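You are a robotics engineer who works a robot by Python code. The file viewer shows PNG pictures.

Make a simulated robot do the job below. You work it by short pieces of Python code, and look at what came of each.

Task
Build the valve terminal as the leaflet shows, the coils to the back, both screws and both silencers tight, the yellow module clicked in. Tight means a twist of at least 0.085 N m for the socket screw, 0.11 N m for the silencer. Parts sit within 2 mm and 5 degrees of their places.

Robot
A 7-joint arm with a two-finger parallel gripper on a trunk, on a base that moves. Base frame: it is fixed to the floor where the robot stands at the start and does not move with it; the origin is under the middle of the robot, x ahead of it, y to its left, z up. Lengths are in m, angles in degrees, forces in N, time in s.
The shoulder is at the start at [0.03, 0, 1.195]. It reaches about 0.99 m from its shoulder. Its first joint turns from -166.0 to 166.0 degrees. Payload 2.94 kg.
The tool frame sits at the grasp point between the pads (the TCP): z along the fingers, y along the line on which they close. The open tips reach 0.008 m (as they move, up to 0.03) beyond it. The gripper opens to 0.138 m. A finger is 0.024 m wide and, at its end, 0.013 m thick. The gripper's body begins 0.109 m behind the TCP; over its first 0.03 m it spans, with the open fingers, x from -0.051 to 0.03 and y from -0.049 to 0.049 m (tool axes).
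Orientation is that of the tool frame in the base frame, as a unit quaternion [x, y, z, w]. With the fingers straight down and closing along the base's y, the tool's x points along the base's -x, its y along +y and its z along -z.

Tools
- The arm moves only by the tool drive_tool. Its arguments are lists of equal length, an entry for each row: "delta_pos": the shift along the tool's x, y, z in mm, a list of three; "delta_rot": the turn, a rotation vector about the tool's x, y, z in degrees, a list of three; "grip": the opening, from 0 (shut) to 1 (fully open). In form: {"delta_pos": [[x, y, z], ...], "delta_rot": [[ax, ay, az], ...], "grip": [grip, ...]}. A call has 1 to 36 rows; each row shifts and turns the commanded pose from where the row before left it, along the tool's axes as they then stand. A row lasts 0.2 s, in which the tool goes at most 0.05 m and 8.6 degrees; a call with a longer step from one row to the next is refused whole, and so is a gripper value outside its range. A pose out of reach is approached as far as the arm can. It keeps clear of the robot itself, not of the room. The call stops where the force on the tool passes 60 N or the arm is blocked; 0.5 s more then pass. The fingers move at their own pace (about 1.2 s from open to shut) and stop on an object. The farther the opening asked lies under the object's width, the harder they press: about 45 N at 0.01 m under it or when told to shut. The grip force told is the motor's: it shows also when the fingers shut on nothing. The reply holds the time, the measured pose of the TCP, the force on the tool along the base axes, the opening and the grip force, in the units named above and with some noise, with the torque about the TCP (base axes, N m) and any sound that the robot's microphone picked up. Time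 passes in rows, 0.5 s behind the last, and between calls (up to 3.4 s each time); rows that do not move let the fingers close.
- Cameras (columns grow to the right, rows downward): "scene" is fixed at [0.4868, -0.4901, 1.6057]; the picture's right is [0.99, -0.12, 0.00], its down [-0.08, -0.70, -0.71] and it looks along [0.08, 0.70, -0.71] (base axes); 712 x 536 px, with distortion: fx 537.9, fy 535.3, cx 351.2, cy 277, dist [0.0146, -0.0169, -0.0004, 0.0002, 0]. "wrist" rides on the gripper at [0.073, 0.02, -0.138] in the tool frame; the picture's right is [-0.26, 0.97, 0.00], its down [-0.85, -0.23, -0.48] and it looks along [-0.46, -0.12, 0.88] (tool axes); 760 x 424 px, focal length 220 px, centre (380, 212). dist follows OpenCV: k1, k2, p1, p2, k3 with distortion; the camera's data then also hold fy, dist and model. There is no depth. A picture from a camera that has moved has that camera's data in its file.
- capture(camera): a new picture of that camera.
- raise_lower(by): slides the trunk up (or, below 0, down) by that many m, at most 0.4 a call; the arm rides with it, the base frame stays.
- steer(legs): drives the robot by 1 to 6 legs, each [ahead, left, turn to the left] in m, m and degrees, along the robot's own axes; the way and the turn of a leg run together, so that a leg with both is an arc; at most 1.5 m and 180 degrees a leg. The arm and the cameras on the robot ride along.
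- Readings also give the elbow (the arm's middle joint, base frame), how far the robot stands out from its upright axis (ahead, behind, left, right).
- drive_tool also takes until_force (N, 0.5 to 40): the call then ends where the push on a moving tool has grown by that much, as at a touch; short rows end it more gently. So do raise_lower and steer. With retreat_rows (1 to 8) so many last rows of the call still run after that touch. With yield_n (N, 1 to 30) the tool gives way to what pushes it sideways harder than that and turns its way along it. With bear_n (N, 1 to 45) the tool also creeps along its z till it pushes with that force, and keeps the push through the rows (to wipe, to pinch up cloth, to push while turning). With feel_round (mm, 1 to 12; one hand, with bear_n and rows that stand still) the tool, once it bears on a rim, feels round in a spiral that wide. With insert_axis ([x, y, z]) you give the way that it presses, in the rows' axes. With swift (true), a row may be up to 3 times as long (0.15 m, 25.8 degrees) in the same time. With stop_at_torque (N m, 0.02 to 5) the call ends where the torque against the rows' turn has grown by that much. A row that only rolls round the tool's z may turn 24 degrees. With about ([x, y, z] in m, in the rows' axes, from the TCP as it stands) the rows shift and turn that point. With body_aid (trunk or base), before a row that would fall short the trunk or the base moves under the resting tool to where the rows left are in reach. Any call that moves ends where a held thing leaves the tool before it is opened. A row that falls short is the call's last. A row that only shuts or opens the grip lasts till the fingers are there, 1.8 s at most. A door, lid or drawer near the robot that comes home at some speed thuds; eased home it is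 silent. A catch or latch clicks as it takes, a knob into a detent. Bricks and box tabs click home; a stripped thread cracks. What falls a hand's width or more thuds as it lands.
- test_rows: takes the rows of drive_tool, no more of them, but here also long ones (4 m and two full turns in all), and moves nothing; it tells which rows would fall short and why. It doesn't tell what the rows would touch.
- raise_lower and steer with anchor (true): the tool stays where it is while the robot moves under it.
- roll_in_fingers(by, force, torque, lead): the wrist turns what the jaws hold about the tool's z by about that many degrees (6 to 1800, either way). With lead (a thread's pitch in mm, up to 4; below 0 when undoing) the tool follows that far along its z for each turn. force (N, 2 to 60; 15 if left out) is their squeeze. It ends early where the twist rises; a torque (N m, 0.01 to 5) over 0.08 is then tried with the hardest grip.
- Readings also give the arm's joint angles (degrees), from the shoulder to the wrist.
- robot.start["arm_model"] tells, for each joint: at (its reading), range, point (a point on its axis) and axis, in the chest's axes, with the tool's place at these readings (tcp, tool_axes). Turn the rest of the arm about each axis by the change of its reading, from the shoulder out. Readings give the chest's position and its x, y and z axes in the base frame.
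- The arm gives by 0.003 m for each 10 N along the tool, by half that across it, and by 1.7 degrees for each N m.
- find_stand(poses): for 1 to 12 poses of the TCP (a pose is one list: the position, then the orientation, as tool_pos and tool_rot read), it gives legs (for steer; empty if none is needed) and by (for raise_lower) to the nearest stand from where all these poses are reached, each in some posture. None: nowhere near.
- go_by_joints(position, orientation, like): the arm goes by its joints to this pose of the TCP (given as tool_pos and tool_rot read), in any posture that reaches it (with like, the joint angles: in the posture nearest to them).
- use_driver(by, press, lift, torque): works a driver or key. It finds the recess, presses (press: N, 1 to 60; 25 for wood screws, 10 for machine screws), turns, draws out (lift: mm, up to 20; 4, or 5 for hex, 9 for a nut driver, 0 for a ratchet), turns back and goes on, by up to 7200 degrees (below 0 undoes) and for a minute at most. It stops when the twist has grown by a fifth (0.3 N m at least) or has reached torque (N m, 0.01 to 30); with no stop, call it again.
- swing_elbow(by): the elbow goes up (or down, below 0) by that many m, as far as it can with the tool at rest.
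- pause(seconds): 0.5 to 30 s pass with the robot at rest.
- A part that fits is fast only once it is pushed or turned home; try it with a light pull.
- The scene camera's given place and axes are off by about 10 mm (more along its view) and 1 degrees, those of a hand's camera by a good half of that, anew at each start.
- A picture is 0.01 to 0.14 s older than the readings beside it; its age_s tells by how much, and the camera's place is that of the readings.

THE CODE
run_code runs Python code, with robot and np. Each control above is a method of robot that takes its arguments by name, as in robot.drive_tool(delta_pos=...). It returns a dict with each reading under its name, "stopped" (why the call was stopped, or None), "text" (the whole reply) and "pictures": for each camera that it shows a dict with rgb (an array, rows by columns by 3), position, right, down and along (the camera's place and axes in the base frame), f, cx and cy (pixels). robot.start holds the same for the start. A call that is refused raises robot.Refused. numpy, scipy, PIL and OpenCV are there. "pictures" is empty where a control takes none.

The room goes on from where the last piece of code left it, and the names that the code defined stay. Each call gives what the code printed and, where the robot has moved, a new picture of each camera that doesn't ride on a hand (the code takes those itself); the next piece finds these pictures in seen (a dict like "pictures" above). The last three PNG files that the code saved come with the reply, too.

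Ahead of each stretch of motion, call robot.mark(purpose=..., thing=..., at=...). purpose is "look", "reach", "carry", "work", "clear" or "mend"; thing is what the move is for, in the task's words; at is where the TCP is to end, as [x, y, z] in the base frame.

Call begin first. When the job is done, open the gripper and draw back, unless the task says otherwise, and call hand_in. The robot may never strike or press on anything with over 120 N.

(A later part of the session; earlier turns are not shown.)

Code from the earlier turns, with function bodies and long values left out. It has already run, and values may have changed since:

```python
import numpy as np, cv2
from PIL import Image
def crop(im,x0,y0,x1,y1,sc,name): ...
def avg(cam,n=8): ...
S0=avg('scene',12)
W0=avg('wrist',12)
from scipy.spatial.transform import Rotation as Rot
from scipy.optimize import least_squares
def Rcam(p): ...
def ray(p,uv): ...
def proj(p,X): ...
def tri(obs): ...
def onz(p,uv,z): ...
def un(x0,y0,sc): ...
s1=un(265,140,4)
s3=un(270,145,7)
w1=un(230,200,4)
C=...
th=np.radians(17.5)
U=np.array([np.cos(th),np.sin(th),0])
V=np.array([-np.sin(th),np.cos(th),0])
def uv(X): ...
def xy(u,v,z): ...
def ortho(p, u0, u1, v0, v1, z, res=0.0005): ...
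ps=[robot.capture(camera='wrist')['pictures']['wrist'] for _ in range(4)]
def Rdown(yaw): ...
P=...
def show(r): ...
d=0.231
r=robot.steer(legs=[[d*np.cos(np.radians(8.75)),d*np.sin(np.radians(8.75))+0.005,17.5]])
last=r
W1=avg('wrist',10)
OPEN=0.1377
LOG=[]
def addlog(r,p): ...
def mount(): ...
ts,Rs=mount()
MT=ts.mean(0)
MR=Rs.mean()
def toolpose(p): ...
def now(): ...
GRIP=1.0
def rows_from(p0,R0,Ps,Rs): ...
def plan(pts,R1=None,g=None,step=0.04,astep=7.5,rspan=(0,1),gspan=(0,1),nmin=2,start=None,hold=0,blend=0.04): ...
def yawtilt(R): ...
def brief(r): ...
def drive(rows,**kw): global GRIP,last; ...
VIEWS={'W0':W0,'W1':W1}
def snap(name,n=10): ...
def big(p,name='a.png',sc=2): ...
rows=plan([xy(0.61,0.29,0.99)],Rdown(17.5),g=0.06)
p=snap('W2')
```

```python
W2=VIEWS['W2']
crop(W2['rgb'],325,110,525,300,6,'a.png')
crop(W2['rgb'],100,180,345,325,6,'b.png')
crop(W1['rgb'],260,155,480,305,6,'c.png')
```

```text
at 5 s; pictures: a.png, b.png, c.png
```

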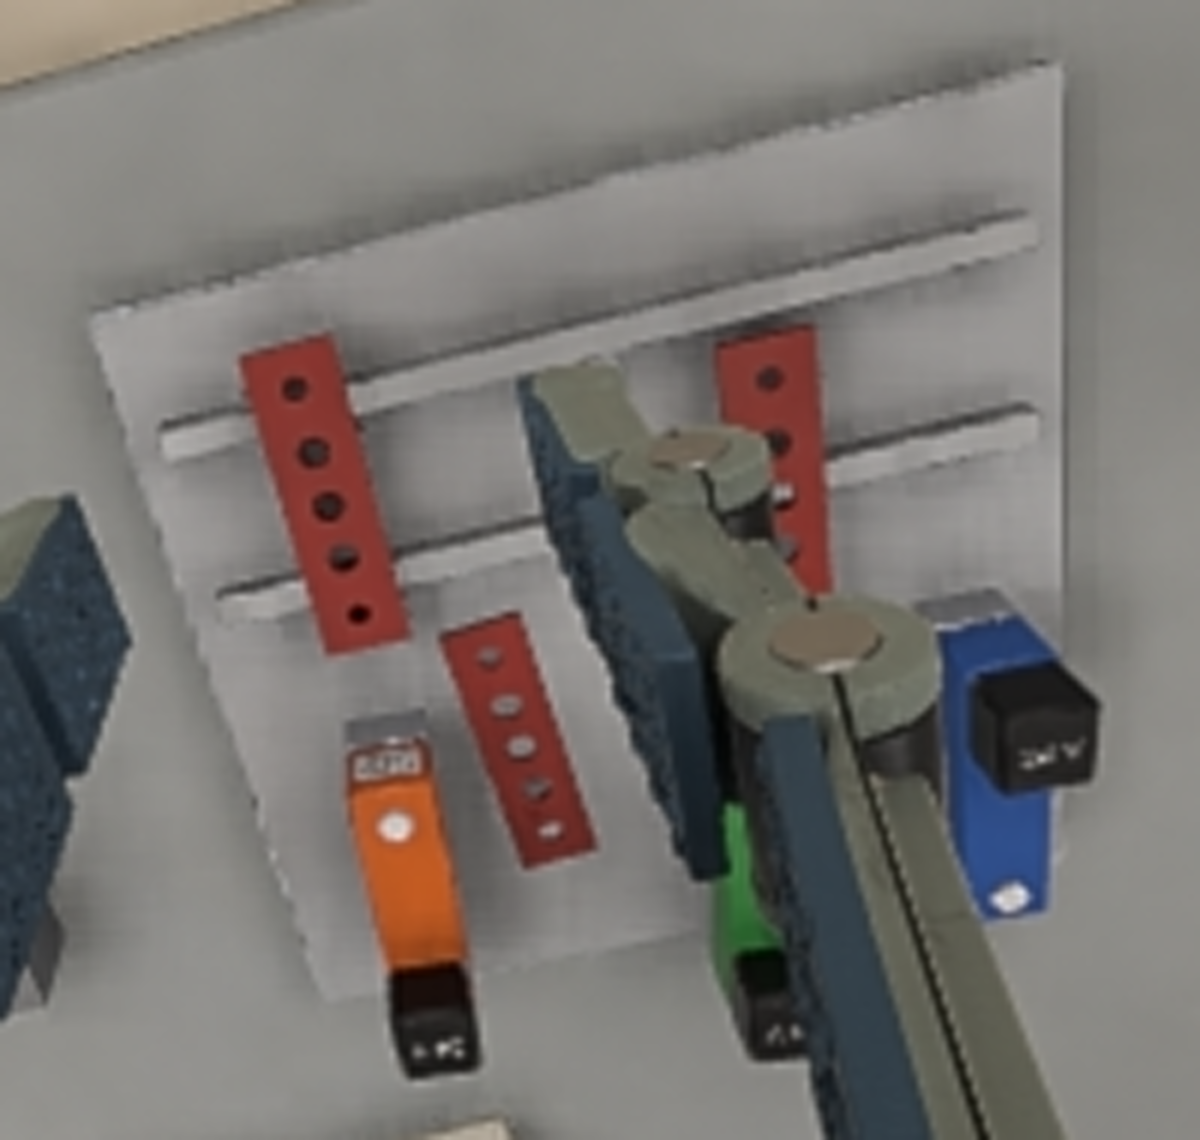

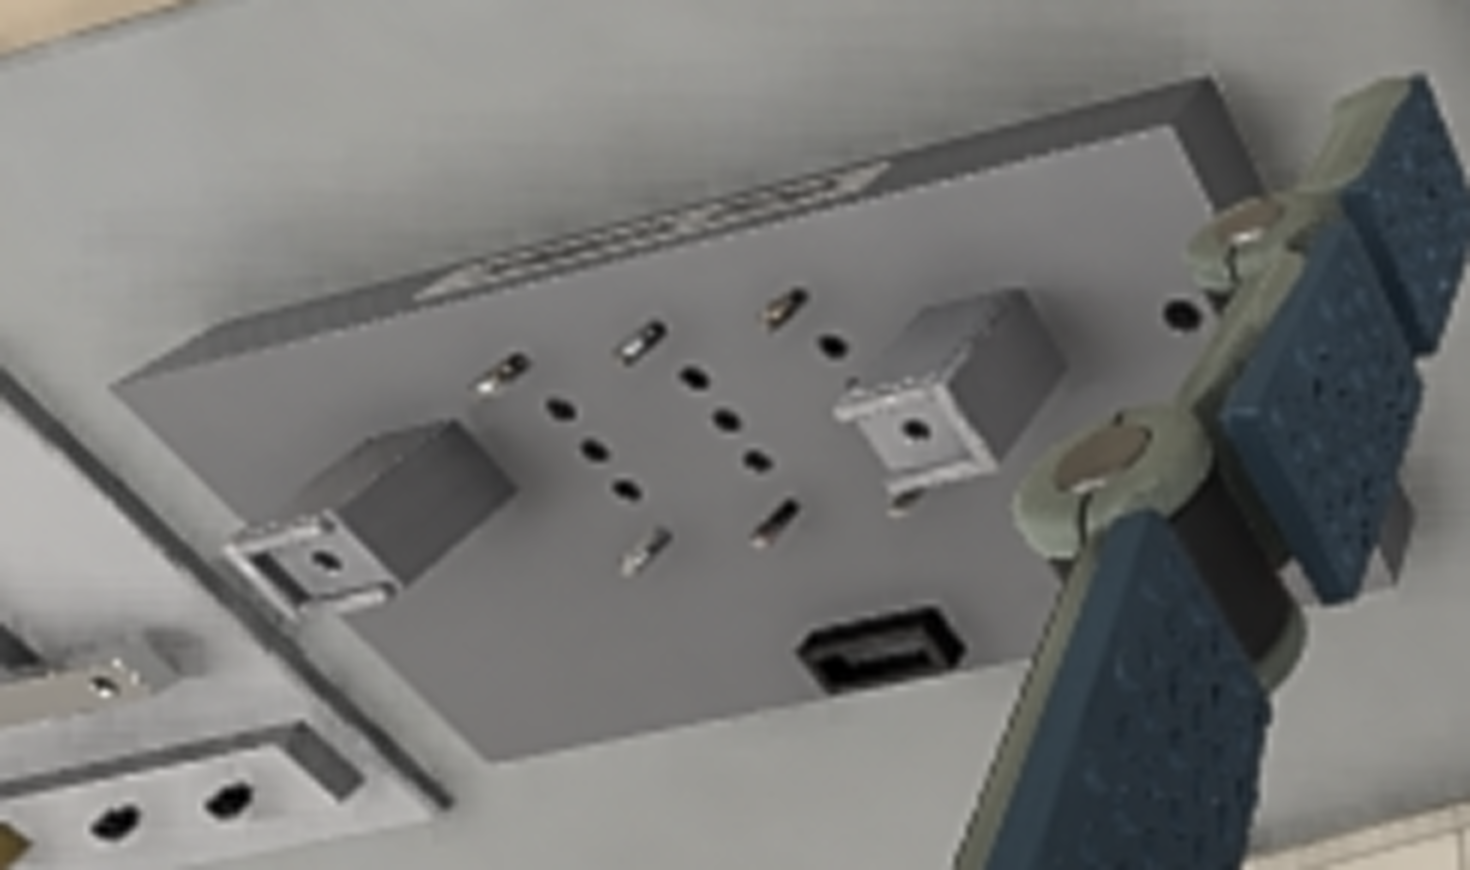

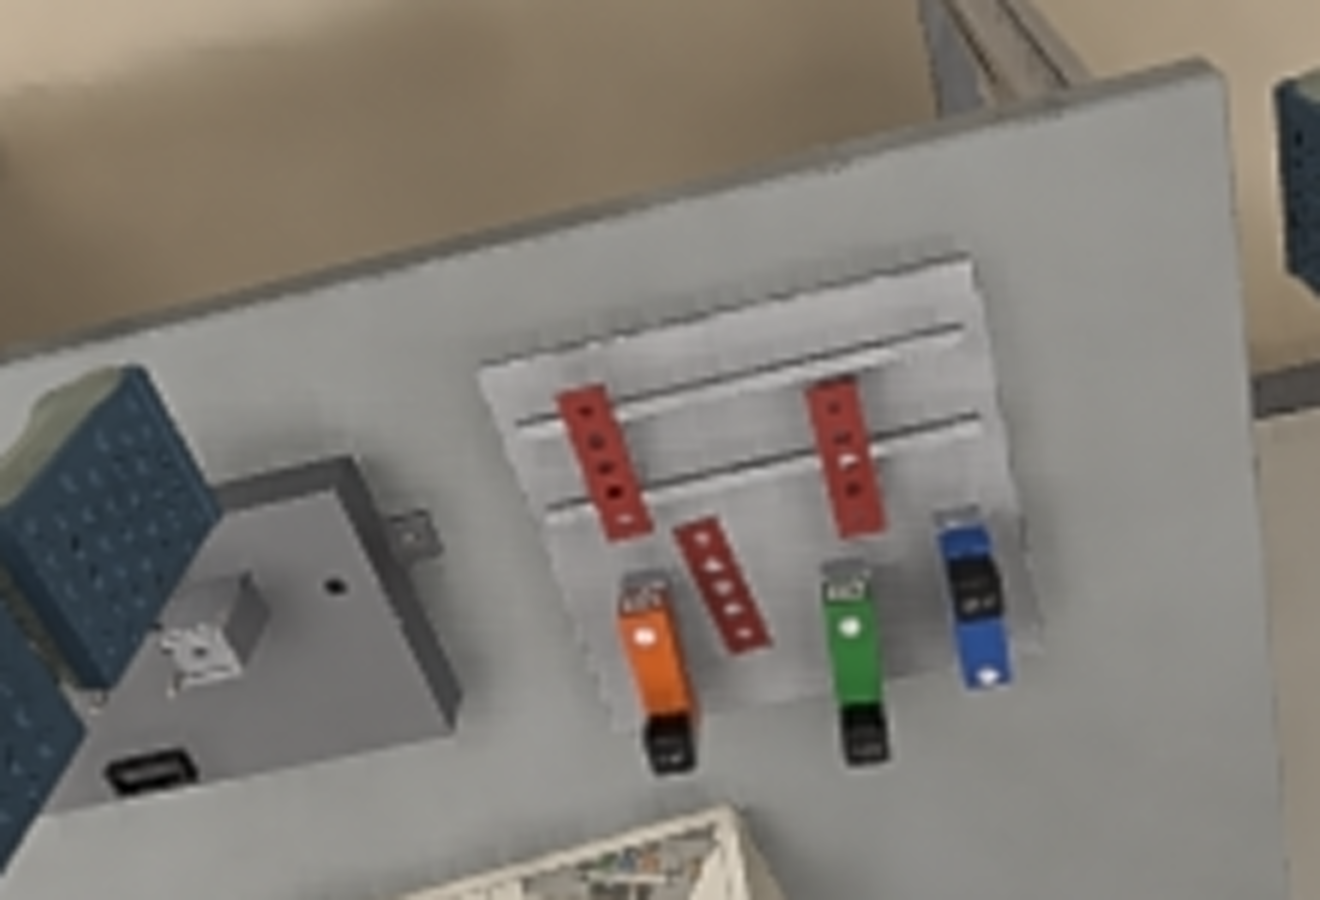

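```python
VIEWS['S0']=S0
OBS={}
def ob(view,f,**pts):
    for k,v in pts.items(): OBS.setdefault(k,{})[view]=f(*v)
for k,(a,b) in C.items():
    if k not in('trayRFL',): OBS[k]={'S0':a,'W0':b}
a2=un(325,110,6); b2=un(100,180,6); c1=un(260,155,6)
ob('W2',a2,g1a=(294,388),g1b=(313,452),g1c=(328,506),g1d=(343,556),g1e=(359,613),g2a=(489,655),g2e=(551,830),g3a=(769,378),orBtn=(394,826),blBtn=(1010,897),trayLFR=(89,318),trayLFL=(1061,64),
   g1FR=(240,356),g1FL=(332,334),g1BR=(328,656),g1BL=(411,637),g2FR=(440,634),g2FL=(520,613),g2BR=(526,869),g2BL=(597,848),g3FR=(715,346),g3FL=(816,324))
ob('W2',b2,silL=(1182,315),postL=(916,429),postR=(325,560),mFL=(1172,125),mFR=(110,388),mBR=(492,762),scr1=(229,801),scr2=(115,822),bar1=(104,685),
   p3a=(561,409),p3b=(595,450),p3c=(627,489),p2a=(695,378),p2b=(727,420),p2c=(757,461),p1a=(832,346))
ob('W1',c1,silL=(335,586),postL=(199,652),mFL=(334,489),mBL=(453,731),orBtn=(645,636),grBtn=(849,626),blBtn=(988,676),trayLFR=(477,368),trayLFL=(971,259),
   g1FR=(556,394),g1FL=(604,383),g1BR=(609,543),g1BL=(655,532),g2FR=(673,528),g2FL=(717,516),g2BR=(732,656),g2BL=(773,644),g3FR=(805,388),g3FL=(856,377),g3BR=(841,540),g3BL=(888,530))
ob('S0',s3,g1FR=(291,563),g1FL=(266,520),g1BR=(524,497),g1BL=(497,459),g2FR=(503,465),g2FL=(475,429),g3FR=(243,362),g3FL=(221,324),g3BR=(468,306),g3BL=(445,269),trayLFL=(60,287))
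ob('S0',s1,p1a=(440,552),p1b=(465,544),p1c=(490,537),p2a=(477,606),p2b=(503,598),p2c=(528,590),p3a=(515,664))
ob('W0',w1,g1FR=(798,169),g1FL=(826,158),g1BR=(846,249),g1BL=(873,238),g2FR=(883,230),g2FL=(910,217),g2BR=(936,298),g2BL=(960,287),g3FR=(954,125),g3FL=(986,113),g3BR=(997,212),g3BL=(1026,201))
def blob(p,uv0,rad=3,dark=True,ch=None,it=3):
    im=p['rgbf']; g=im.mean(2) if ch is None else ch(im)
    c=np.array(uv0,float)
    for _ in range(it):
        x0,y0=int(round(c[0])),int(round(c[1])); R_=int(np.ceil(rad))+2
        yy,xx=np.mgrid[y0-R_:y0+R_+1,x0-R_:x0+R_+1]; w=g[yy,xx]; d=np.hypot(xx-c[0],yy-c[1])
        bg=np.median(w[(d>rad)&(d<rad+1.5)]); w=(bg-w) if dark else (w-bg)
        w=np.clip(w-0.15*w[d<=rad].max(),0,None)*np.clip(rad+.5-d,0,1)
        c=np.array([(w*xx).sum(),(w*yy).sum()])/w.sum()
    return c
for k in OBS:
    for v in OBS[k]:
        if k[0]=='p' and k[1].isdigit() or k in('silR',) or (k=='silL' and v!='S0'):
            c=blob(VIEWS[v],OBS[k][v],3.5 if v=='W2' else 2.5); print(k,v,(c-OBS[k][v]).round(2),end='; '); OBS[k][v]=c
fa=un(150,200,5); fb=un(455,150,5)
FING=[(0.1377,-1,+1,fa(668,82)),(0.1377,-1,-1,fa(735,198)),(0.1377,1,1,fb(88,95)),(0.1377,1,-1,fb(97,250)),
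      (0.0601,-1,1,a2(75,495)),(0.0601,-1,-1,a2(132,640)),(0.0601,1,1,a2(517,380))]
CAL=np.zeros(12)
def corr(p,cal=None):
    cal=CAL if cal is None else cal
    q={k:p[k] for k in p}
    if 'dist' in p:
        R=Rot.from_rotvec(cal[9:12]).as_matrix()@Rcam(p); q['position']=np.array(p['position'])+cal[6:9]
    else:
        P,Rt=toolpose(p); q['position']=P+Rt.apply(MT+cal[:3]); R=(Rt*Rot.from_rotvec(cal[3:6])*MR).as_matrix()
    q['right'],q['down'],q['along']=R.T; return q
def toolcam(cal=None):
    cal=CAL if cal is None else cal
    R=(Rot.from_rotvec(cal[3:6])*MR).as_matrix()
    return dict(position=MT+cal[:3],right=R[:,0],down=R[:,1],along=R[:,2],f=219.5,cx=W0['cx'],cy=W0['cy'])
PLANES=[['silL','silR','mFL','mFR','mBL','mBR']+['p%d%s'%(i,c) for i in (1,2,3) for c in 'abc']]
def BA(usef=True,verbose=True):
    global CAL,PT
    names=[k for k in OBS if len(OBS[k])>=2]
    X0=np.array([tri([(corr(VIEWS[v]),o) for v,o in OBS[k].items()])[0] for k in names])
    ops=sorted({f[0] for f in FING})
    byv={v:[(i,OBS[k][v]) for i,k in enumerate(names) if v in OBS[k]] for v in VIEWS}
    def res(x,split=False):
        cal=x[:12]; hw,dy=x[12:14]; zt=dict(zip(ops,x[14:14+len(ops)])); X=x[14+len(ops):].reshape(-1,3); out={}
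        for v,l in byv.items():
            if l: out[v]=(proj(corr(VIEWS[v],cal),X[[i for i,_ in l]])-np.array([o for _,o in l])).ravel()/0.3
        tc=toolcam(cal)
        out['f']=np.concatenate([(proj(tc,[sx*hw,sy*(o/2+dy),zt[o]])[0]-px)/0.5*(1 if usef else 1e-3) for o,sy,sx,px in FING])
        out['pri']=np.r_[cal[:3]/0.005,cal[3:6]/0.01,cal[6:9]/0.012,cal[9:12]/0.02,(zt[0.1377]-0.008)/0.001,dy/0.0007,(hw-0.011)/0.002]
        out['pl']=np.concatenate([(lambda z:(z-z.mean())/0.0002)(X[[names.index(k) for k in pl if k in names],2]) for pl in PLANES])
        return out if split else np.concatenate(list(out.values()))
    x0=np.r_[CAL,0.011,0,[0.02]*len(ops),X0.ravel()]
    s=least_squares(res,x0,loss='soft_l1',x_scale=0.001)
    CAL=s.x[:12]; PT=dict(zip(names,s.x[14+len(ops):].reshape(-1,3)))
    sd=np.sqrt(np.diag(np.linalg.inv(s.jac.T@s.jac)))
    print('wrist dt mm',CAL[:3]*1e3,'+-',sd[:3]*1e3,'drot',np.degrees(CAL[3:6]),'+-',np.degrees(sd[3:6]),'\nscene',CAL[6:9]*1e3,np.degrees(CAL[9:]),'hw,dy',s.x[12:14],'ztip',dict(zip(ops,s.x[14:14+len(ops)].round(4))))
    o=res(s.x,True); print({k:round(float(np.sqrt(np.mean(v**2))),2) for k,v in o.items()})
    if verbose:
        for k in names: print(k,uv(PT[k]),len(OBS[k]))
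print(); BA(False,False); BA()
```

```text
silR S0 [-0.11 -0.04]; silR W0 [0.05 0.23]; silL W0 [-0.04 -0.07]; silL W2 [-0.02  0.02]; silL W1 [0.02 0.08]; p3a W2 [-0.03  0.11]; p3a S0 [ 0.1  -0.23]; p3b W2 [-0.15  0.12]; p3c W2 [-0.1   0.09]; p2a W2 [-0.09  0.02]; p2a S0 [-0.1  -0.01]; p2b W2 [-0.08  0.07]; p2b S0 [-0.06 -0.07]; p2c W2 [-0.01 -0.02]; p2c S0 [ 0.09 -0.16]; p1a W2 [0.1  0.06]; p1a S0 [ 0.01 -0.04]; p1b S0 [ 0.11 -0.14]; p1c S0 [ 0.12 -0.22]; 
wrist dt mm [-2.1036  0.5676 -0.4818] +- [1.5015 2.7899 4.7481] drot [ 0.1734 -0.1432 -0.4257] +- [0.099  0.0547 0.1052] 
scene [-10.4738   0.9821  -2.7015] [-0.3209 -1.1045  0.0154] hw,dy [0.011 0.   ] ztip {0.0601: np.float64(0.0255), 0.1377: np.float64(0.008)}
{'W0': 1.43, 'W1': 0.53, 'W2': 0.35, 'S0': 0.89, 'f': 0.01, 'pri': 0.43, 'pl': 0.31}
wrist dt mm [-3.2457  2.4892  3.1114] +- [0.5658 0.2706 1.3724] drot [ 0.216  -0.1082 -0.4867] +- [0.0579 0.0387 0.0609] 
scene [-9.0158  3.914  -5.6345] [-0.3703 -1.0981  0.0761] hw,dy [0.0116 0.0001] ztip {0.0601: np.float64(0.0282), 0.1377: np.float64(0.0079)}
{'W0': 1.43, 'W1': 0.54, 'W2': 0.35, 'S0': 0.88, 'f': 0.74, 'pri': 0.52, 'pl': 0.3}
silR [ 0.6872 -0.1211  0.8479] 2
silL [0.687 0.141 0.848] 4
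postL [0.6814 0.0904 0.8847] 4
postR [ 0.681  -0.0713  0.885 ] 3
mFL [0.6377 0.1613 0.8478] 4
mBL [0.7868 0.1605 0.8478] 3
mBR [ 0.7871 -0.141   0.8479] 3
mFR [ 0.6377 -0.1408  0.8478] 3
orBtn [0.7394 0.2736 0.8627] 4
grBtn [0.756  0.3647 0.8638] 3
blBtn [0.801  0.4206 0.8629] 4
scr1 [ 0.7874 -0.2473  0.8425] 3
scr2 [ 0.7874 -0.2926  0.8424] 3
trayLFR [0.6087 0.2333 0.8221] 4
bar1 [ 0.7321 -0.2422  0.8427] 3
bar2 [ 0.7315 -0.4033  0.8431] 2
trayLFL [0.6088 0.4512 0.8237] 3
g1FR [0.6229 0.2665 0.8341] 4
g1FL [0.6228 0.288  0.8356] 4
g1BR [0.7032 0.2658 0.8363] 4
g1BL [0.7031 0.2874 0.8363] 4
g2FR [0.7088 0.2943 0.8276] 4
g2FL [0.7078 0.3156 0.8276] 4
g2BR [0.7883 0.3017 0.8306] 3
g2BL [0.7854 0.3223 0.8313] 3
g3FR [0.6471 0.3709 0.8345] 4
g3FL [0.6475 0.3931 0.8352] 4
p3a [ 0.6735 -0.0306  0.8479] 2
p2a [0.6734 0.0097 0.8479] 2
p2b [0.6876 0.0097 0.8479] 2
p2c [0.7016 0.0097 0.8479] 2
p1a [0.6735 0.0501 0.8479] 2
g3BR [0.7283 0.369  0.8366] 3
g3BL [0.7284 0.3902 0.8377] 3
at 5 s; pictures: none, as the robot has not moved
```

```python
for k in 'abcde': print(k,uv(onz(corr(W2),OBS['g1'+k]['W2'],0.8355)))
robot.mark(purpose='reach',thing='first gasket',at=list(xy(0.663,0.277,0.86)))
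drive(plan([xy(0.663,0.277,0.93),xy(0.663,0.277,0.892)],Rdown(17.1),g=0.036,hold=1)); W3=snap('W3'); big(W3)
crop(W3['rgb'],290,130,520,330,6,'b.png')
crop(W3['rgb'],0,170,280,320,5,'c.png')
S1=avg('scene',10)
```

```text
a [0.6328 0.2765 0.8355]
b [0.649  0.2766 0.8355]
c [0.6632 0.2765 0.8355]
d [0.677  0.2766 0.8355]
e [0.6933 0.2765 0.8355]
t 7.1 uvz [0.6636 0.2774 0.8916] read [0.6627 0.2766 0.8914] yaw/tilt [-0.25 -0.06  0.19] F [ 0.6 -0.7 -0.1] M [0.   0.   0.01] open 0.0368 gf 0.1 stop None ["joints allow a turn about the tool's z of: [190.0, -260.0]"]
at 7 s; pictures: scene, a.png, b.png, c.png
```

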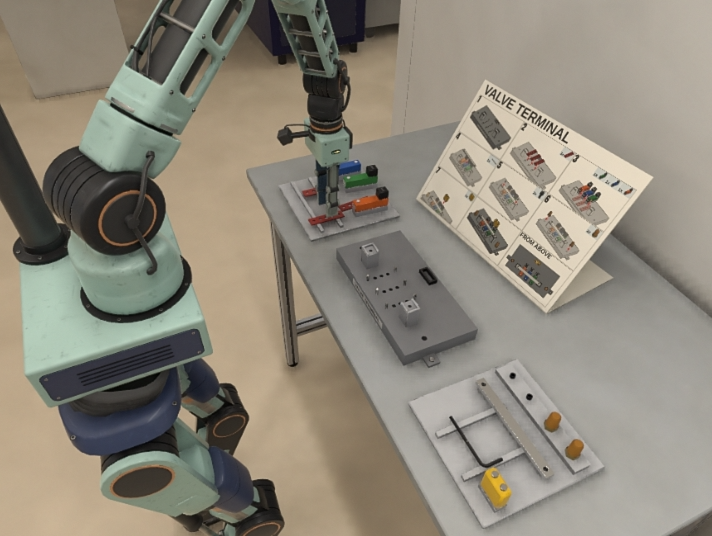

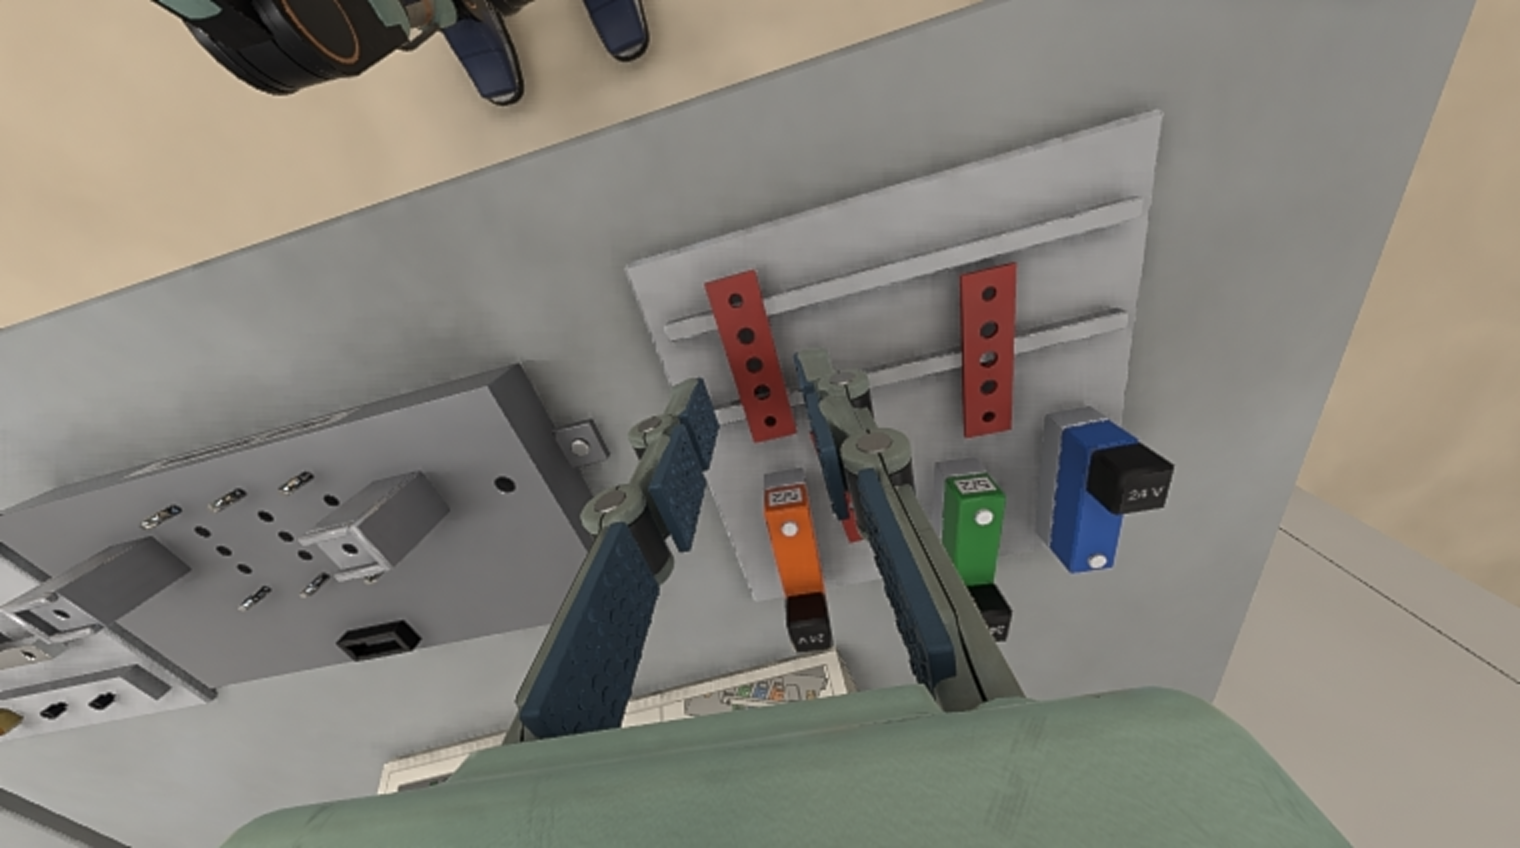

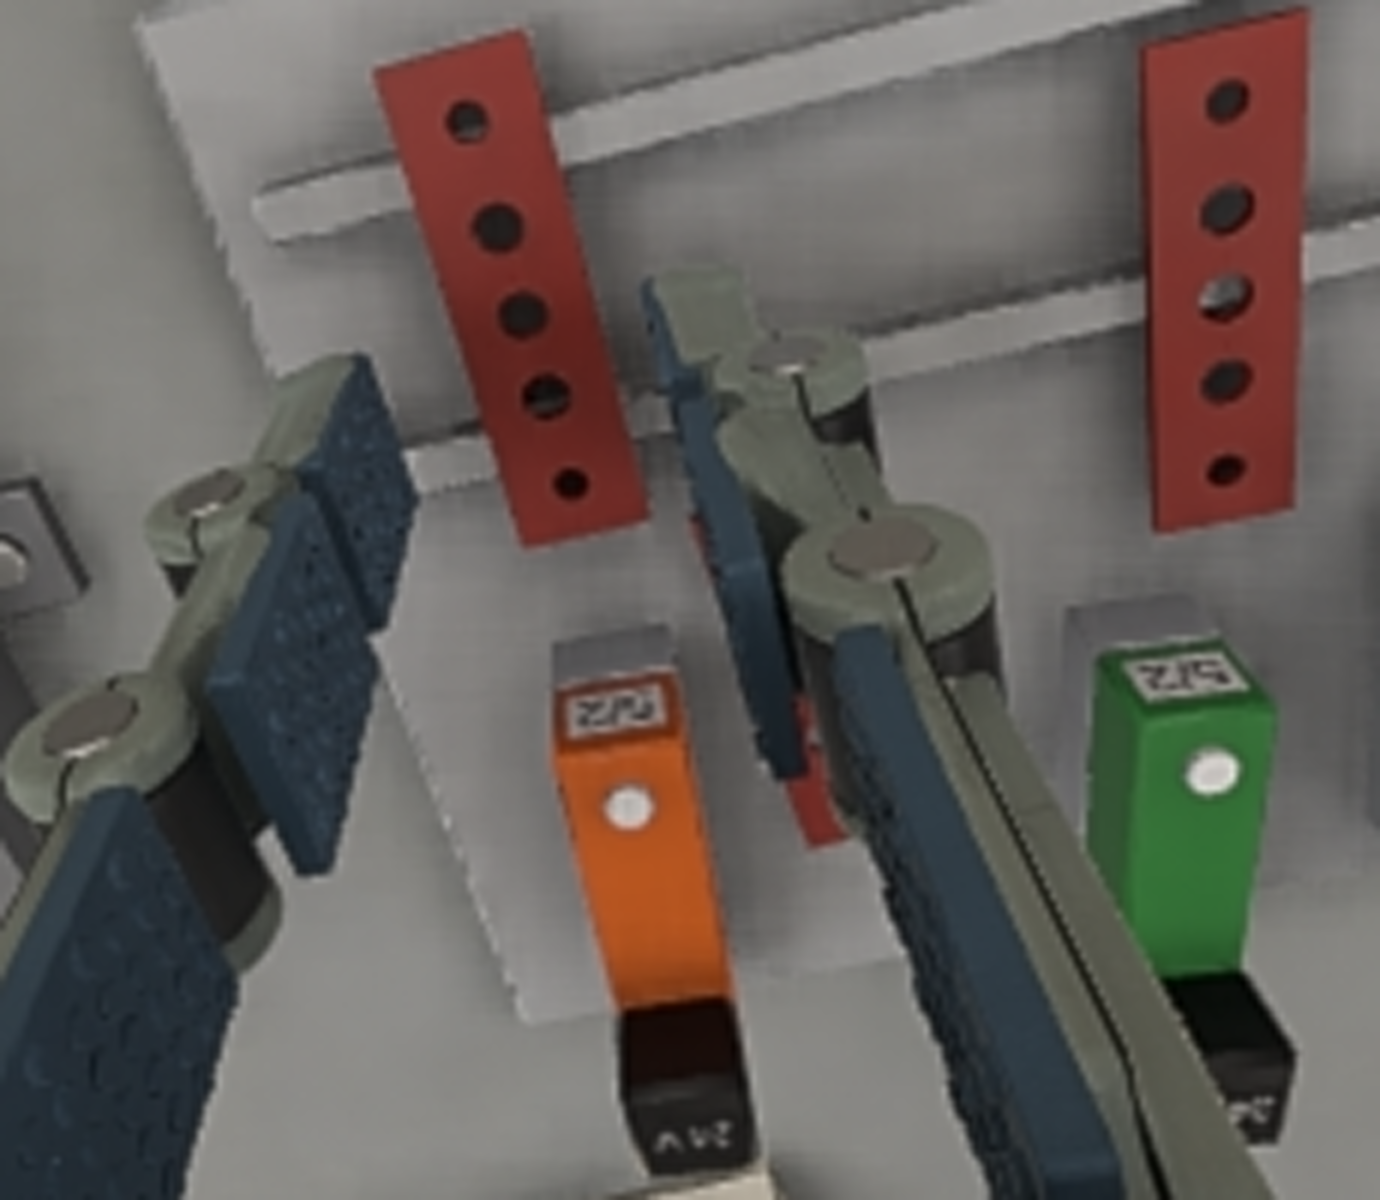

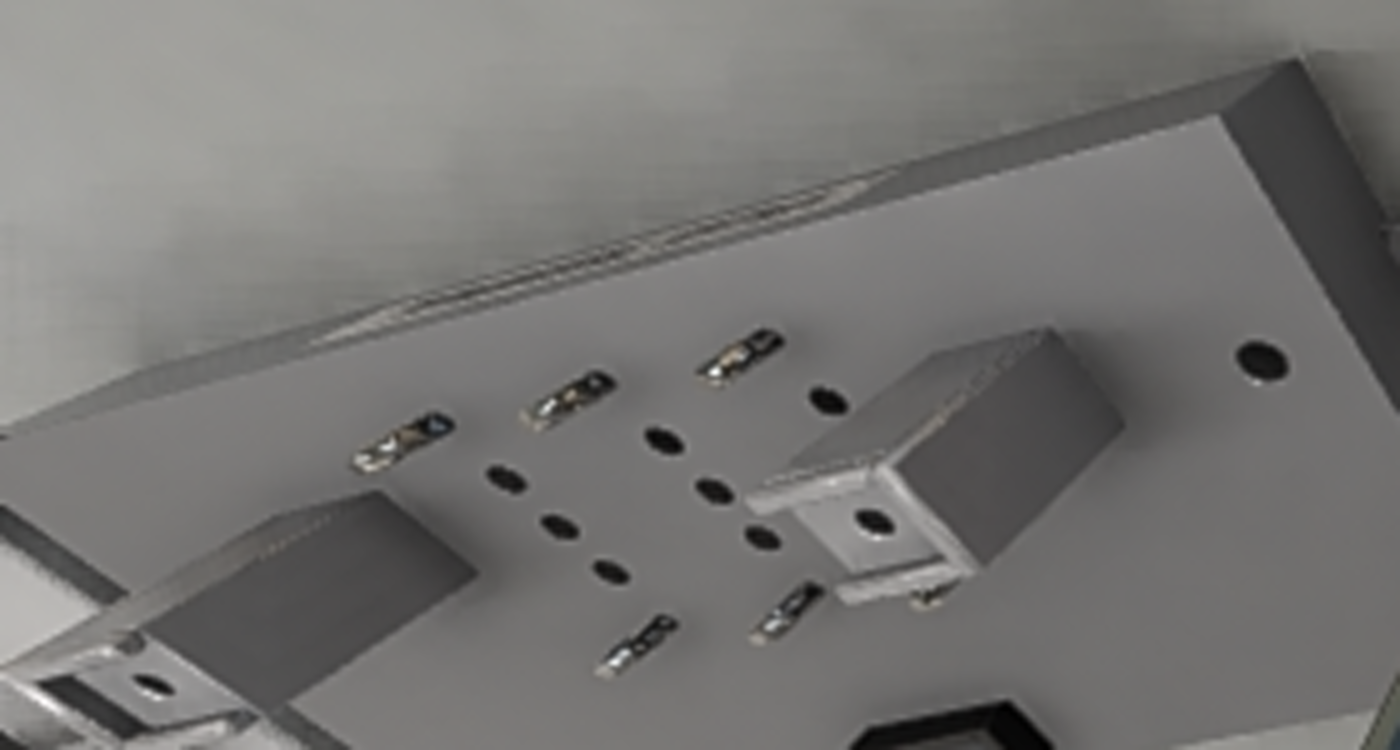

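```python
a3=un(290,130,6); c3=un(0,170,5); f2=un(0,0,2)
ob('W3',a3,g1a=(467,121),g1b=(498,227),g1c=(523,314),g1d=(547,396),g1e=(571,483),g3a=(1227,101),g3b=(1227,209),g3c=(1226,297),g3d=(1226,381),g3e=(1226,469),
   g1FR=(372,72),g1FL=(524,29),g1BR=(524,551),g1BL=(651,520),g3FR=(1140,48),g3FL=(1309,7),g3BR=(1156,536),g3BL=(1296,506),orBtn=(630,807),grBtn=(1212,771))
ob('W3',f2,blBtn=(1097,561.5))
ob('W3',c3,silL=(1263,361),postL=(875,521),postR=(154,685),mFL=(1217,114),p1a=(828,401),p2a=(664,441),p2b=(715,491),p2c=(763,538),p3a=(507,479),p3b=(560,526),p3c=(611,572),
   pin1F=(707,378),pin2F=(531,422),pin3F=(360,465),pin3B=(604,671),pin2B=(759,636))
ob('W2',b2,pin1F=(766,323),pin2F=(622,358),pin3F=(480,391),pin3B=(628,570),pin2B=(758,542))
red=lambda im:(im[...,0]-im[...,1])
for v,rad in (('W3',6),('W2',4)):
    for k in OBS:
        if v in OBS[k] and k[0]=='g' and k[1].isdigit() and len(k)==3 and not(k=='g3b' and v=='W2'):
            c=blob(VIEWS[v],OBS[k][v],rad,ch=red); print(k,v,(c-OBS[k][v]).round(2),end='; '); OBS[k][v]=c
for k in OBS:
    if 'W3' in OBS[k] and (k[0]=='p' and k[1].isdigit() or k=='silL'): OBS[k]['W3']=blob(W3,OBS[k]['W3'],4.5 if k!='silL' else 6.5)
FING+=[(0.0368,-1,1,a3(363,353)),(0.0368,-1,-1,a3(420,497)),(0.0368,1,1,a3(641,282))]
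print();BA()
```

```text
g1a W3 [0.1 0.1]; g1b W3 [-0.02  0.12]; g1c W3 [-0.03  0.16]; g1d W3 [-0.03  0.01]; g1e W3 [-0.05 -0.  ]; g3a W3 [-0.19 -0.08]; g3b W3 [-0.29 -0.09]; g3c W3 [-0.26 -0.23]; g3d W3 [-0.29 -0.14]; g3e W3 [-0.07 -0.01]; g1a W2 [0.13 0.11]; g1b W2 [0.02 0.06]; g1c W2 [ 0.09 -0.02]; g1d W2 [0.01 0.11]; g1e W2 [-0.11  0.2 ]; g2a W2 [-0.04  0.29]; g2e W2 [-0.16  0.28]; g3a W2 [-0.15 -0.04]; 
wrist dt mm [-3.4776  2.2332  2.4034] +- [0.473  0.2268 1.293 ] drot [ 0.0537  0.0459 -0.4001] +- [0.0533 0.0258 0.0602] 
scene [-11.9229   4.9771 -10.7594] [-0.2094 -1.142  -0.0135] hw,dy [0.0116 0.0003] ztip {0.0368: np.float64(0.0291), 0.0601: np.float64(0.0285), 0.1377: np.float64(0.0077)}
{'W0': 1.55, 'W1': 0.7, 'W2': 0.92, 'S0': 0.98, 'W3': 0.46, 'f': 0.67, 'pri': 0.57, 'pl': 0.25}
silR [ 0.6851 -0.1198  0.8476] 2
silL [0.6857 0.1416 0.8476] 5
postL [0.6799 0.0911 0.8843] 5
postR [ 0.6793 -0.0703  0.8843] 4
mFL [0.6362 0.1619 0.8475] 5
mBL [0.7851 0.1613 0.8475] 3
mBR [ 0.7849 -0.1394  0.8475] 3
mFR [ 0.6361 -0.1393  0.8475] 3
orBtn [0.7385 0.2743 0.8625] 5
grBtn [0.7549 0.3656 0.8634] 4
blBtn [0.8003 0.4208 0.8632] 5
scr1 [ 0.7851 -0.2455  0.8416] 3
scr2 [ 0.785  -0.2907  0.8414] 3
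trayLFR [0.608  0.2339 0.822 ] 4
bar1 [ 0.73   -0.2404  0.842 ] 3
bar2 [ 0.7291 -0.4009  0.8417] 2
g1a [0.6305 0.2782 0.842 ] 2
g1b [0.6455 0.2783 0.8437] 2
g1c [0.6583 0.2784 0.8459] 2
g1d [0.6703 0.2788 0.849 ] 2
g1e [0.6571 0.2847 0.9037] 2
g3a [0.6562 0.3812 0.8385] 2
trayLFL [0.6086 0.4521 0.8236] 3
g1FR [0.6219 0.2667 0.8343] 5
g1FL [0.6218 0.2887 0.8355] 5
g1BR [0.7023 0.2663 0.8362] 5
g1BL [0.7022 0.2881 0.8361] 5
g2FR [0.708  0.2948 0.8276] 4
g2FL [0.7071 0.316  0.8276] 4
g2BR [0.7889 0.3019 0.8289] 3
g2BL [0.7864 0.3226 0.8293] 3
g3FR [0.6469 0.3716 0.8341] 5
g3FL [0.6472 0.3939 0.8353] 5
p3a [ 0.6715 -0.0296  0.8476] 3
p3b [ 0.6854 -0.0298  0.8476] 2
p3c [ 0.6995 -0.0299  0.8476] 2
p2a [0.6716 0.0107 0.8476] 3
p2b [0.6858 0.0106 0.8476] 3
p2c [0.6997 0.0105 0.8476] 3
p1a [0.6718 0.0509 0.8476] 3
g3BR [0.7272 0.3693 0.8364] 4
g3BL [0.7268 0.3912 0.8375] 4
pin1F [0.6555 0.0514 0.8608] 2
pin2F [0.6551 0.0121 0.8614] 2
pin3F [ 0.6548 -0.0277  0.8619] 2
pin3B [ 0.7153 -0.0291  0.8618] 2
pin2B [0.7164 0.0086 0.86  ] 2
at 7 s; pictures: none, as the robot has not moved
```

```python
HO=np.array([-0.030,-0.014,0,0.014,0.030])
def fit_line(cam,px,offs,x0):
    # level row of holes: centre xyz and heading (rad) in cam's frame
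    def r(x): return (proj(cam,x[:3]+np.outer(offs,[np.cos(x[3]),np.sin(x[3]),0]))-np.array(px)).ravel()
    s=least_squares(r,x0,x_scale=0.001); return s.x,np.sqrt(np.mean(s.fun**2))
for g,v in (('g1','W2'),('g1','W3'),('g3','W3')):
    x,e=fit_line(corr(VIEWS[v]),[OBS[g+k][v] for k in 'abcde'],HO,np.r_[xy(.66,.3,.835),th]); print(g,v,uv(x[:3]),np.degrees(x[3]-th),e)
for v in ('W2','W3'):
    x,e=fit_line(corr(VIEWS[v]),[OBS[k][v] for k in ('p3a','p2a','p1a')],[-.04,0,.04],np.r_[xy(.66,.0,.835),th+1.57]); print(v,uv(x[:3]),np.degrees(x[3]-th),e)
print('rail1',uv(tri([(corr(W3),a3(252,203)),(corr(S0),s3(354,603)),(corr(W2),a2(160,437))])[0]),uv(tri([(corr(W3),a3(268,242)),(corr(S0),s3(379,596))])[0]))
print('rail2',uv(tri([(corr(S0),s3(490,568)),(corr(W2),a2(219,603))])[0]),uv(tri([(corr(W2),a2(226,625)),(corr(S0),s3(514,561))])[0]))
print('tray',uv(tri([(corr(W3),a3(136,22)),(corr(S0),s3(290,665))])[0]),uv(tri([(corr(W3),a3(522,1022)),(corr(S0),s3(908,492))])[0]))
print('table',uv(tri([(corr(W3),c3(1299,58)),(corr(S0),s1(287,475))])[0]))
ts,Rs=mount(); print(ts)
crop(S1['rgb'],275,110,400,240,8,'a.png')
```

```text
g1 W2 [0.6616 0.2772 0.838 ] -0.29359403131743445 0.058102953566863444
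g1 W3 [0.6614 0.2776 0.8371] -0.3916763242402728 0.044534225310889505
g3 W3 [0.6864 0.3809 0.8374] -1.4601906361828634 0.10717501199319379
W2 [0.6717 0.0118 0.8491] 89.82797060276539 0.02549919862809422
W3 [0.6709 0.0125 0.8486] 89.66245426969026 0.004739560767363838
rail1 [0.6353 0.2429 0.8328] [0.642  0.2428 0.8325]
rail2 [0.6815 0.2431 0.832 ] [0.689  0.2429 0.832 ]
tray [0.6079 0.2332 0.823 ] [0.825  0.2318 0.8256]
table [0.6371 0.1615 0.8173]
[[ 0.0739  0.0189 -0.1373]
 [ 0.0734  0.0192 -0.1379]
 [ 0.0733  0.0194 -0.1384]
 [ 0.0724  0.0199 -0.1379]]
at 7 s; pictures: a.png
```

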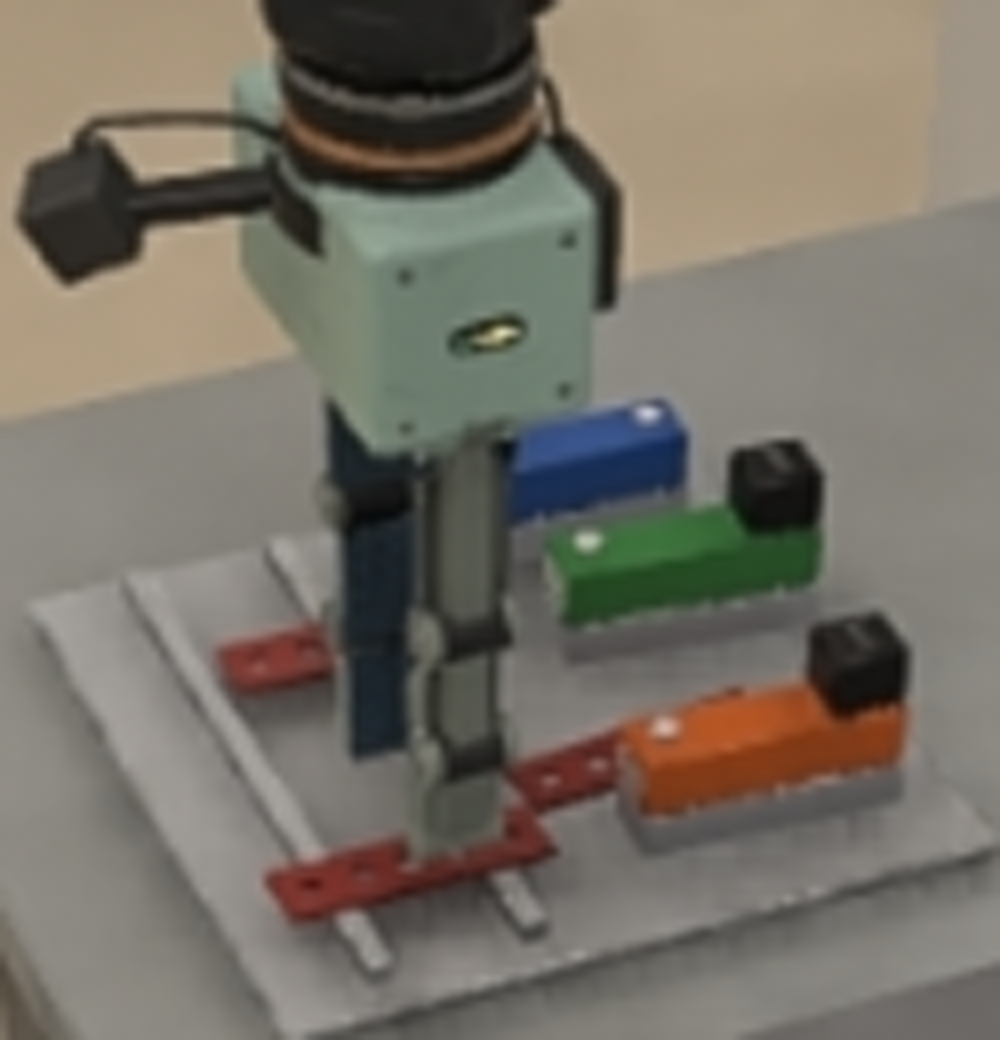

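```python
def grip(w,hold=0):
    n=1+hold
    return drive(dict(delta_pos=[[0,0,0]]*n,delta_rot=[[0,0,0]]*n,grip=[w/OPEN]*n))
T=xy(0.6615,0.2776,0.8607)
robot.mark(purpose='reach',thing='first gasket',at=list(T))
drive(plan([T],Rdown(17.15),step=0.015))
grip(0.016)
W4=snap('W4'); crop(W4['rgb'],300,115,470,260,7,'a.png')
```

```text
t 8.2 uvz [0.6616 0.2776 0.861 ] read [0.6611 0.276  0.8608] yaw/tilt [-0.64  0.3  -0.  ] F [0.3 0.  0.2] M [-0.01  0.03  0.  ] open 0.0368 gf 0.1 stop None ["joints allow a turn about the tool's z of: [190.0, -260.0]"]
t 9.0 uvz [0.662  0.2779 0.8614] read [0.6612 0.276  0.8611] yaw/tilt [-0.66  0.1  -0.45] F [ 0.1  0.5 -0.1] M [-0.01  0.06  0.02] open 0.0221 gf 22.1 stop None ['mean force: [-0.03, 0.08, 0.12]', "joints allow a turn about the tool's z of: [190.0, -260.0]"]
at 9 s; pictures: scene, a.png
```

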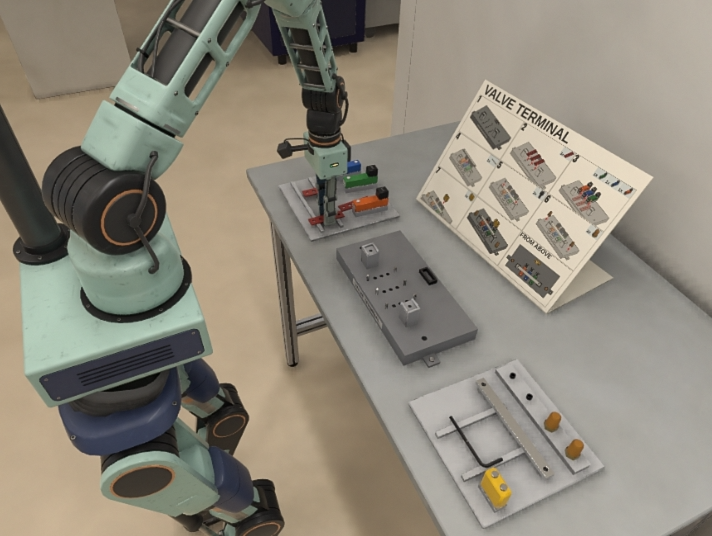

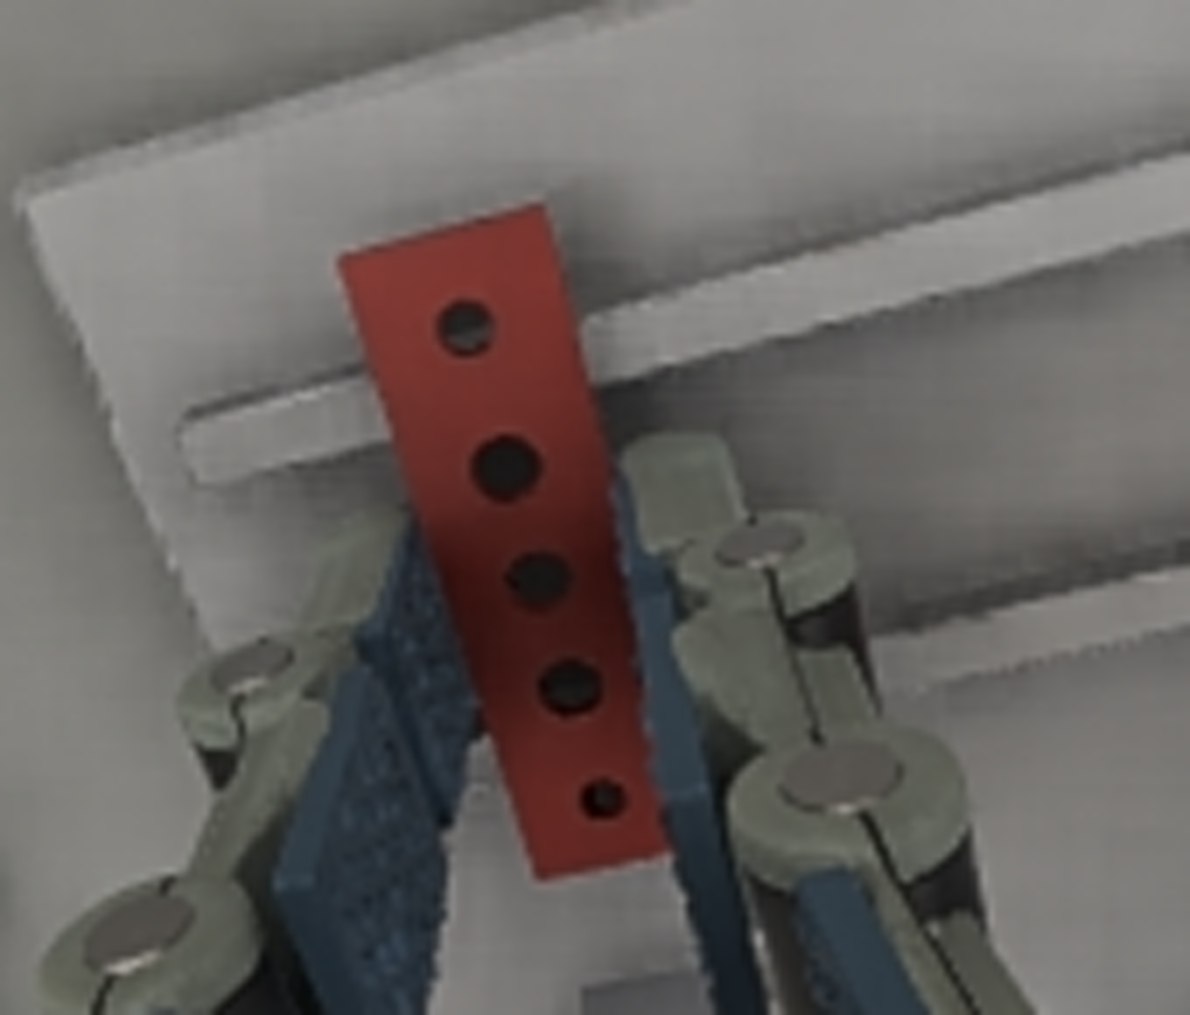

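```python
def circle_fit(p,c0,rad,ch=None,dark=True,n=24,span=3.0,mask=None):
    # sub-pixel edge points round a blob, ellipse centre
    from scipy.ndimage import map_coordinates,gaussian_filter1d
    g=p['rgbf'].mean(2) if ch is None else ch(p['rgbf'])
    c=np.array(c0,float)
    for _ in range(3):
        pts=[]
        for a in np.linspace(0,2*np.pi,n,endpoint=False):
            d=np.array([np.cos(a),np.sin(a)]); rr=np.arange(max(0.3,rad-span),rad+span,0.1); q=c+np.outer(rr,d)
            v=gaussian_filter1d(map_coordinates(g,[q[:,1],q[:,0]],order=1),5,order=1,mode='nearest')*(1 if dark else -1)
            pts.append(q[np.argmax(v)])
        (cx,cy),ax,an=cv2.fitEllipse(np.float32(pts)); c=np.array([cx,cy])
    return c,ax
Rch=lambda im:im[...,0]
a4=un(300,115,7)
px=[circle_fit(W4,a4(*q),4.3,Rch) for q in [(466,328),(506,467),(539,579),(570,686),(603,799)]]
print(px)
G1px=[q[0] for q in px]
x,e=fit_line(toolcam(),G1px,HO,[0,0,.025,np.pi]); print('in tool',x[:3],np.degrees(x[3]),e)
x,e=fit_line(corr(W4),G1px,HO,np.r_[xy(.66,.3,.835),th]); print(uv(x[:3]),np.degrees(x[3]-th),e)
T=xy(0.6855,0.0115,0.903)
robot.mark(purpose='carry',thing='first gasket',at=list(xy(0.6855,0.0115,0.879)))
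drive(plan([xy(0.662,0.277,0.95),xy(0.6855,0.0115,0.95),T],Rdown(17.2),hold=1))
W5=snap('W5'); big(W5); crop(W5['rgb'],270,115,500,300,6,'b.png')
```

```text
[(array([366.0596, 161.5238]), (8.147164344787598, 8.352826118469238)), (array([371.7343, 181.4004]), (9.413430213928223, 9.953360557556152)), (array([376.502 , 197.3733]), (8.354924201965332, 9.017518997192383)), (array([381.0298, 212.8105]), (8.102872848510742, 9.215557098388672)), (array([385.6474, 228.7283]), (5.71319580078125, 6.3403425216674805))]
in tool [ 0.0008 -0.0001  0.0232] 180.387569706465 0.12860011236189384
[0.6613 0.2776 0.8383] -1.0609249218711985 0.13154156915146295
t 11.8 uvz [0.6852 0.0108 0.9019] read [0.6843 0.0095 0.9005] yaw/tilt [ 0.   -0.22  0.24] F [ 0.1 -0.  -0.2] M [ 0.04 -0.02 -0.01] open 0.0221 gf 21.9 stop None ["joints allow a turn about the tool's z of: [230.0, -230.0]"]
at 12 s; pictures: scene, a.png, b.png
```

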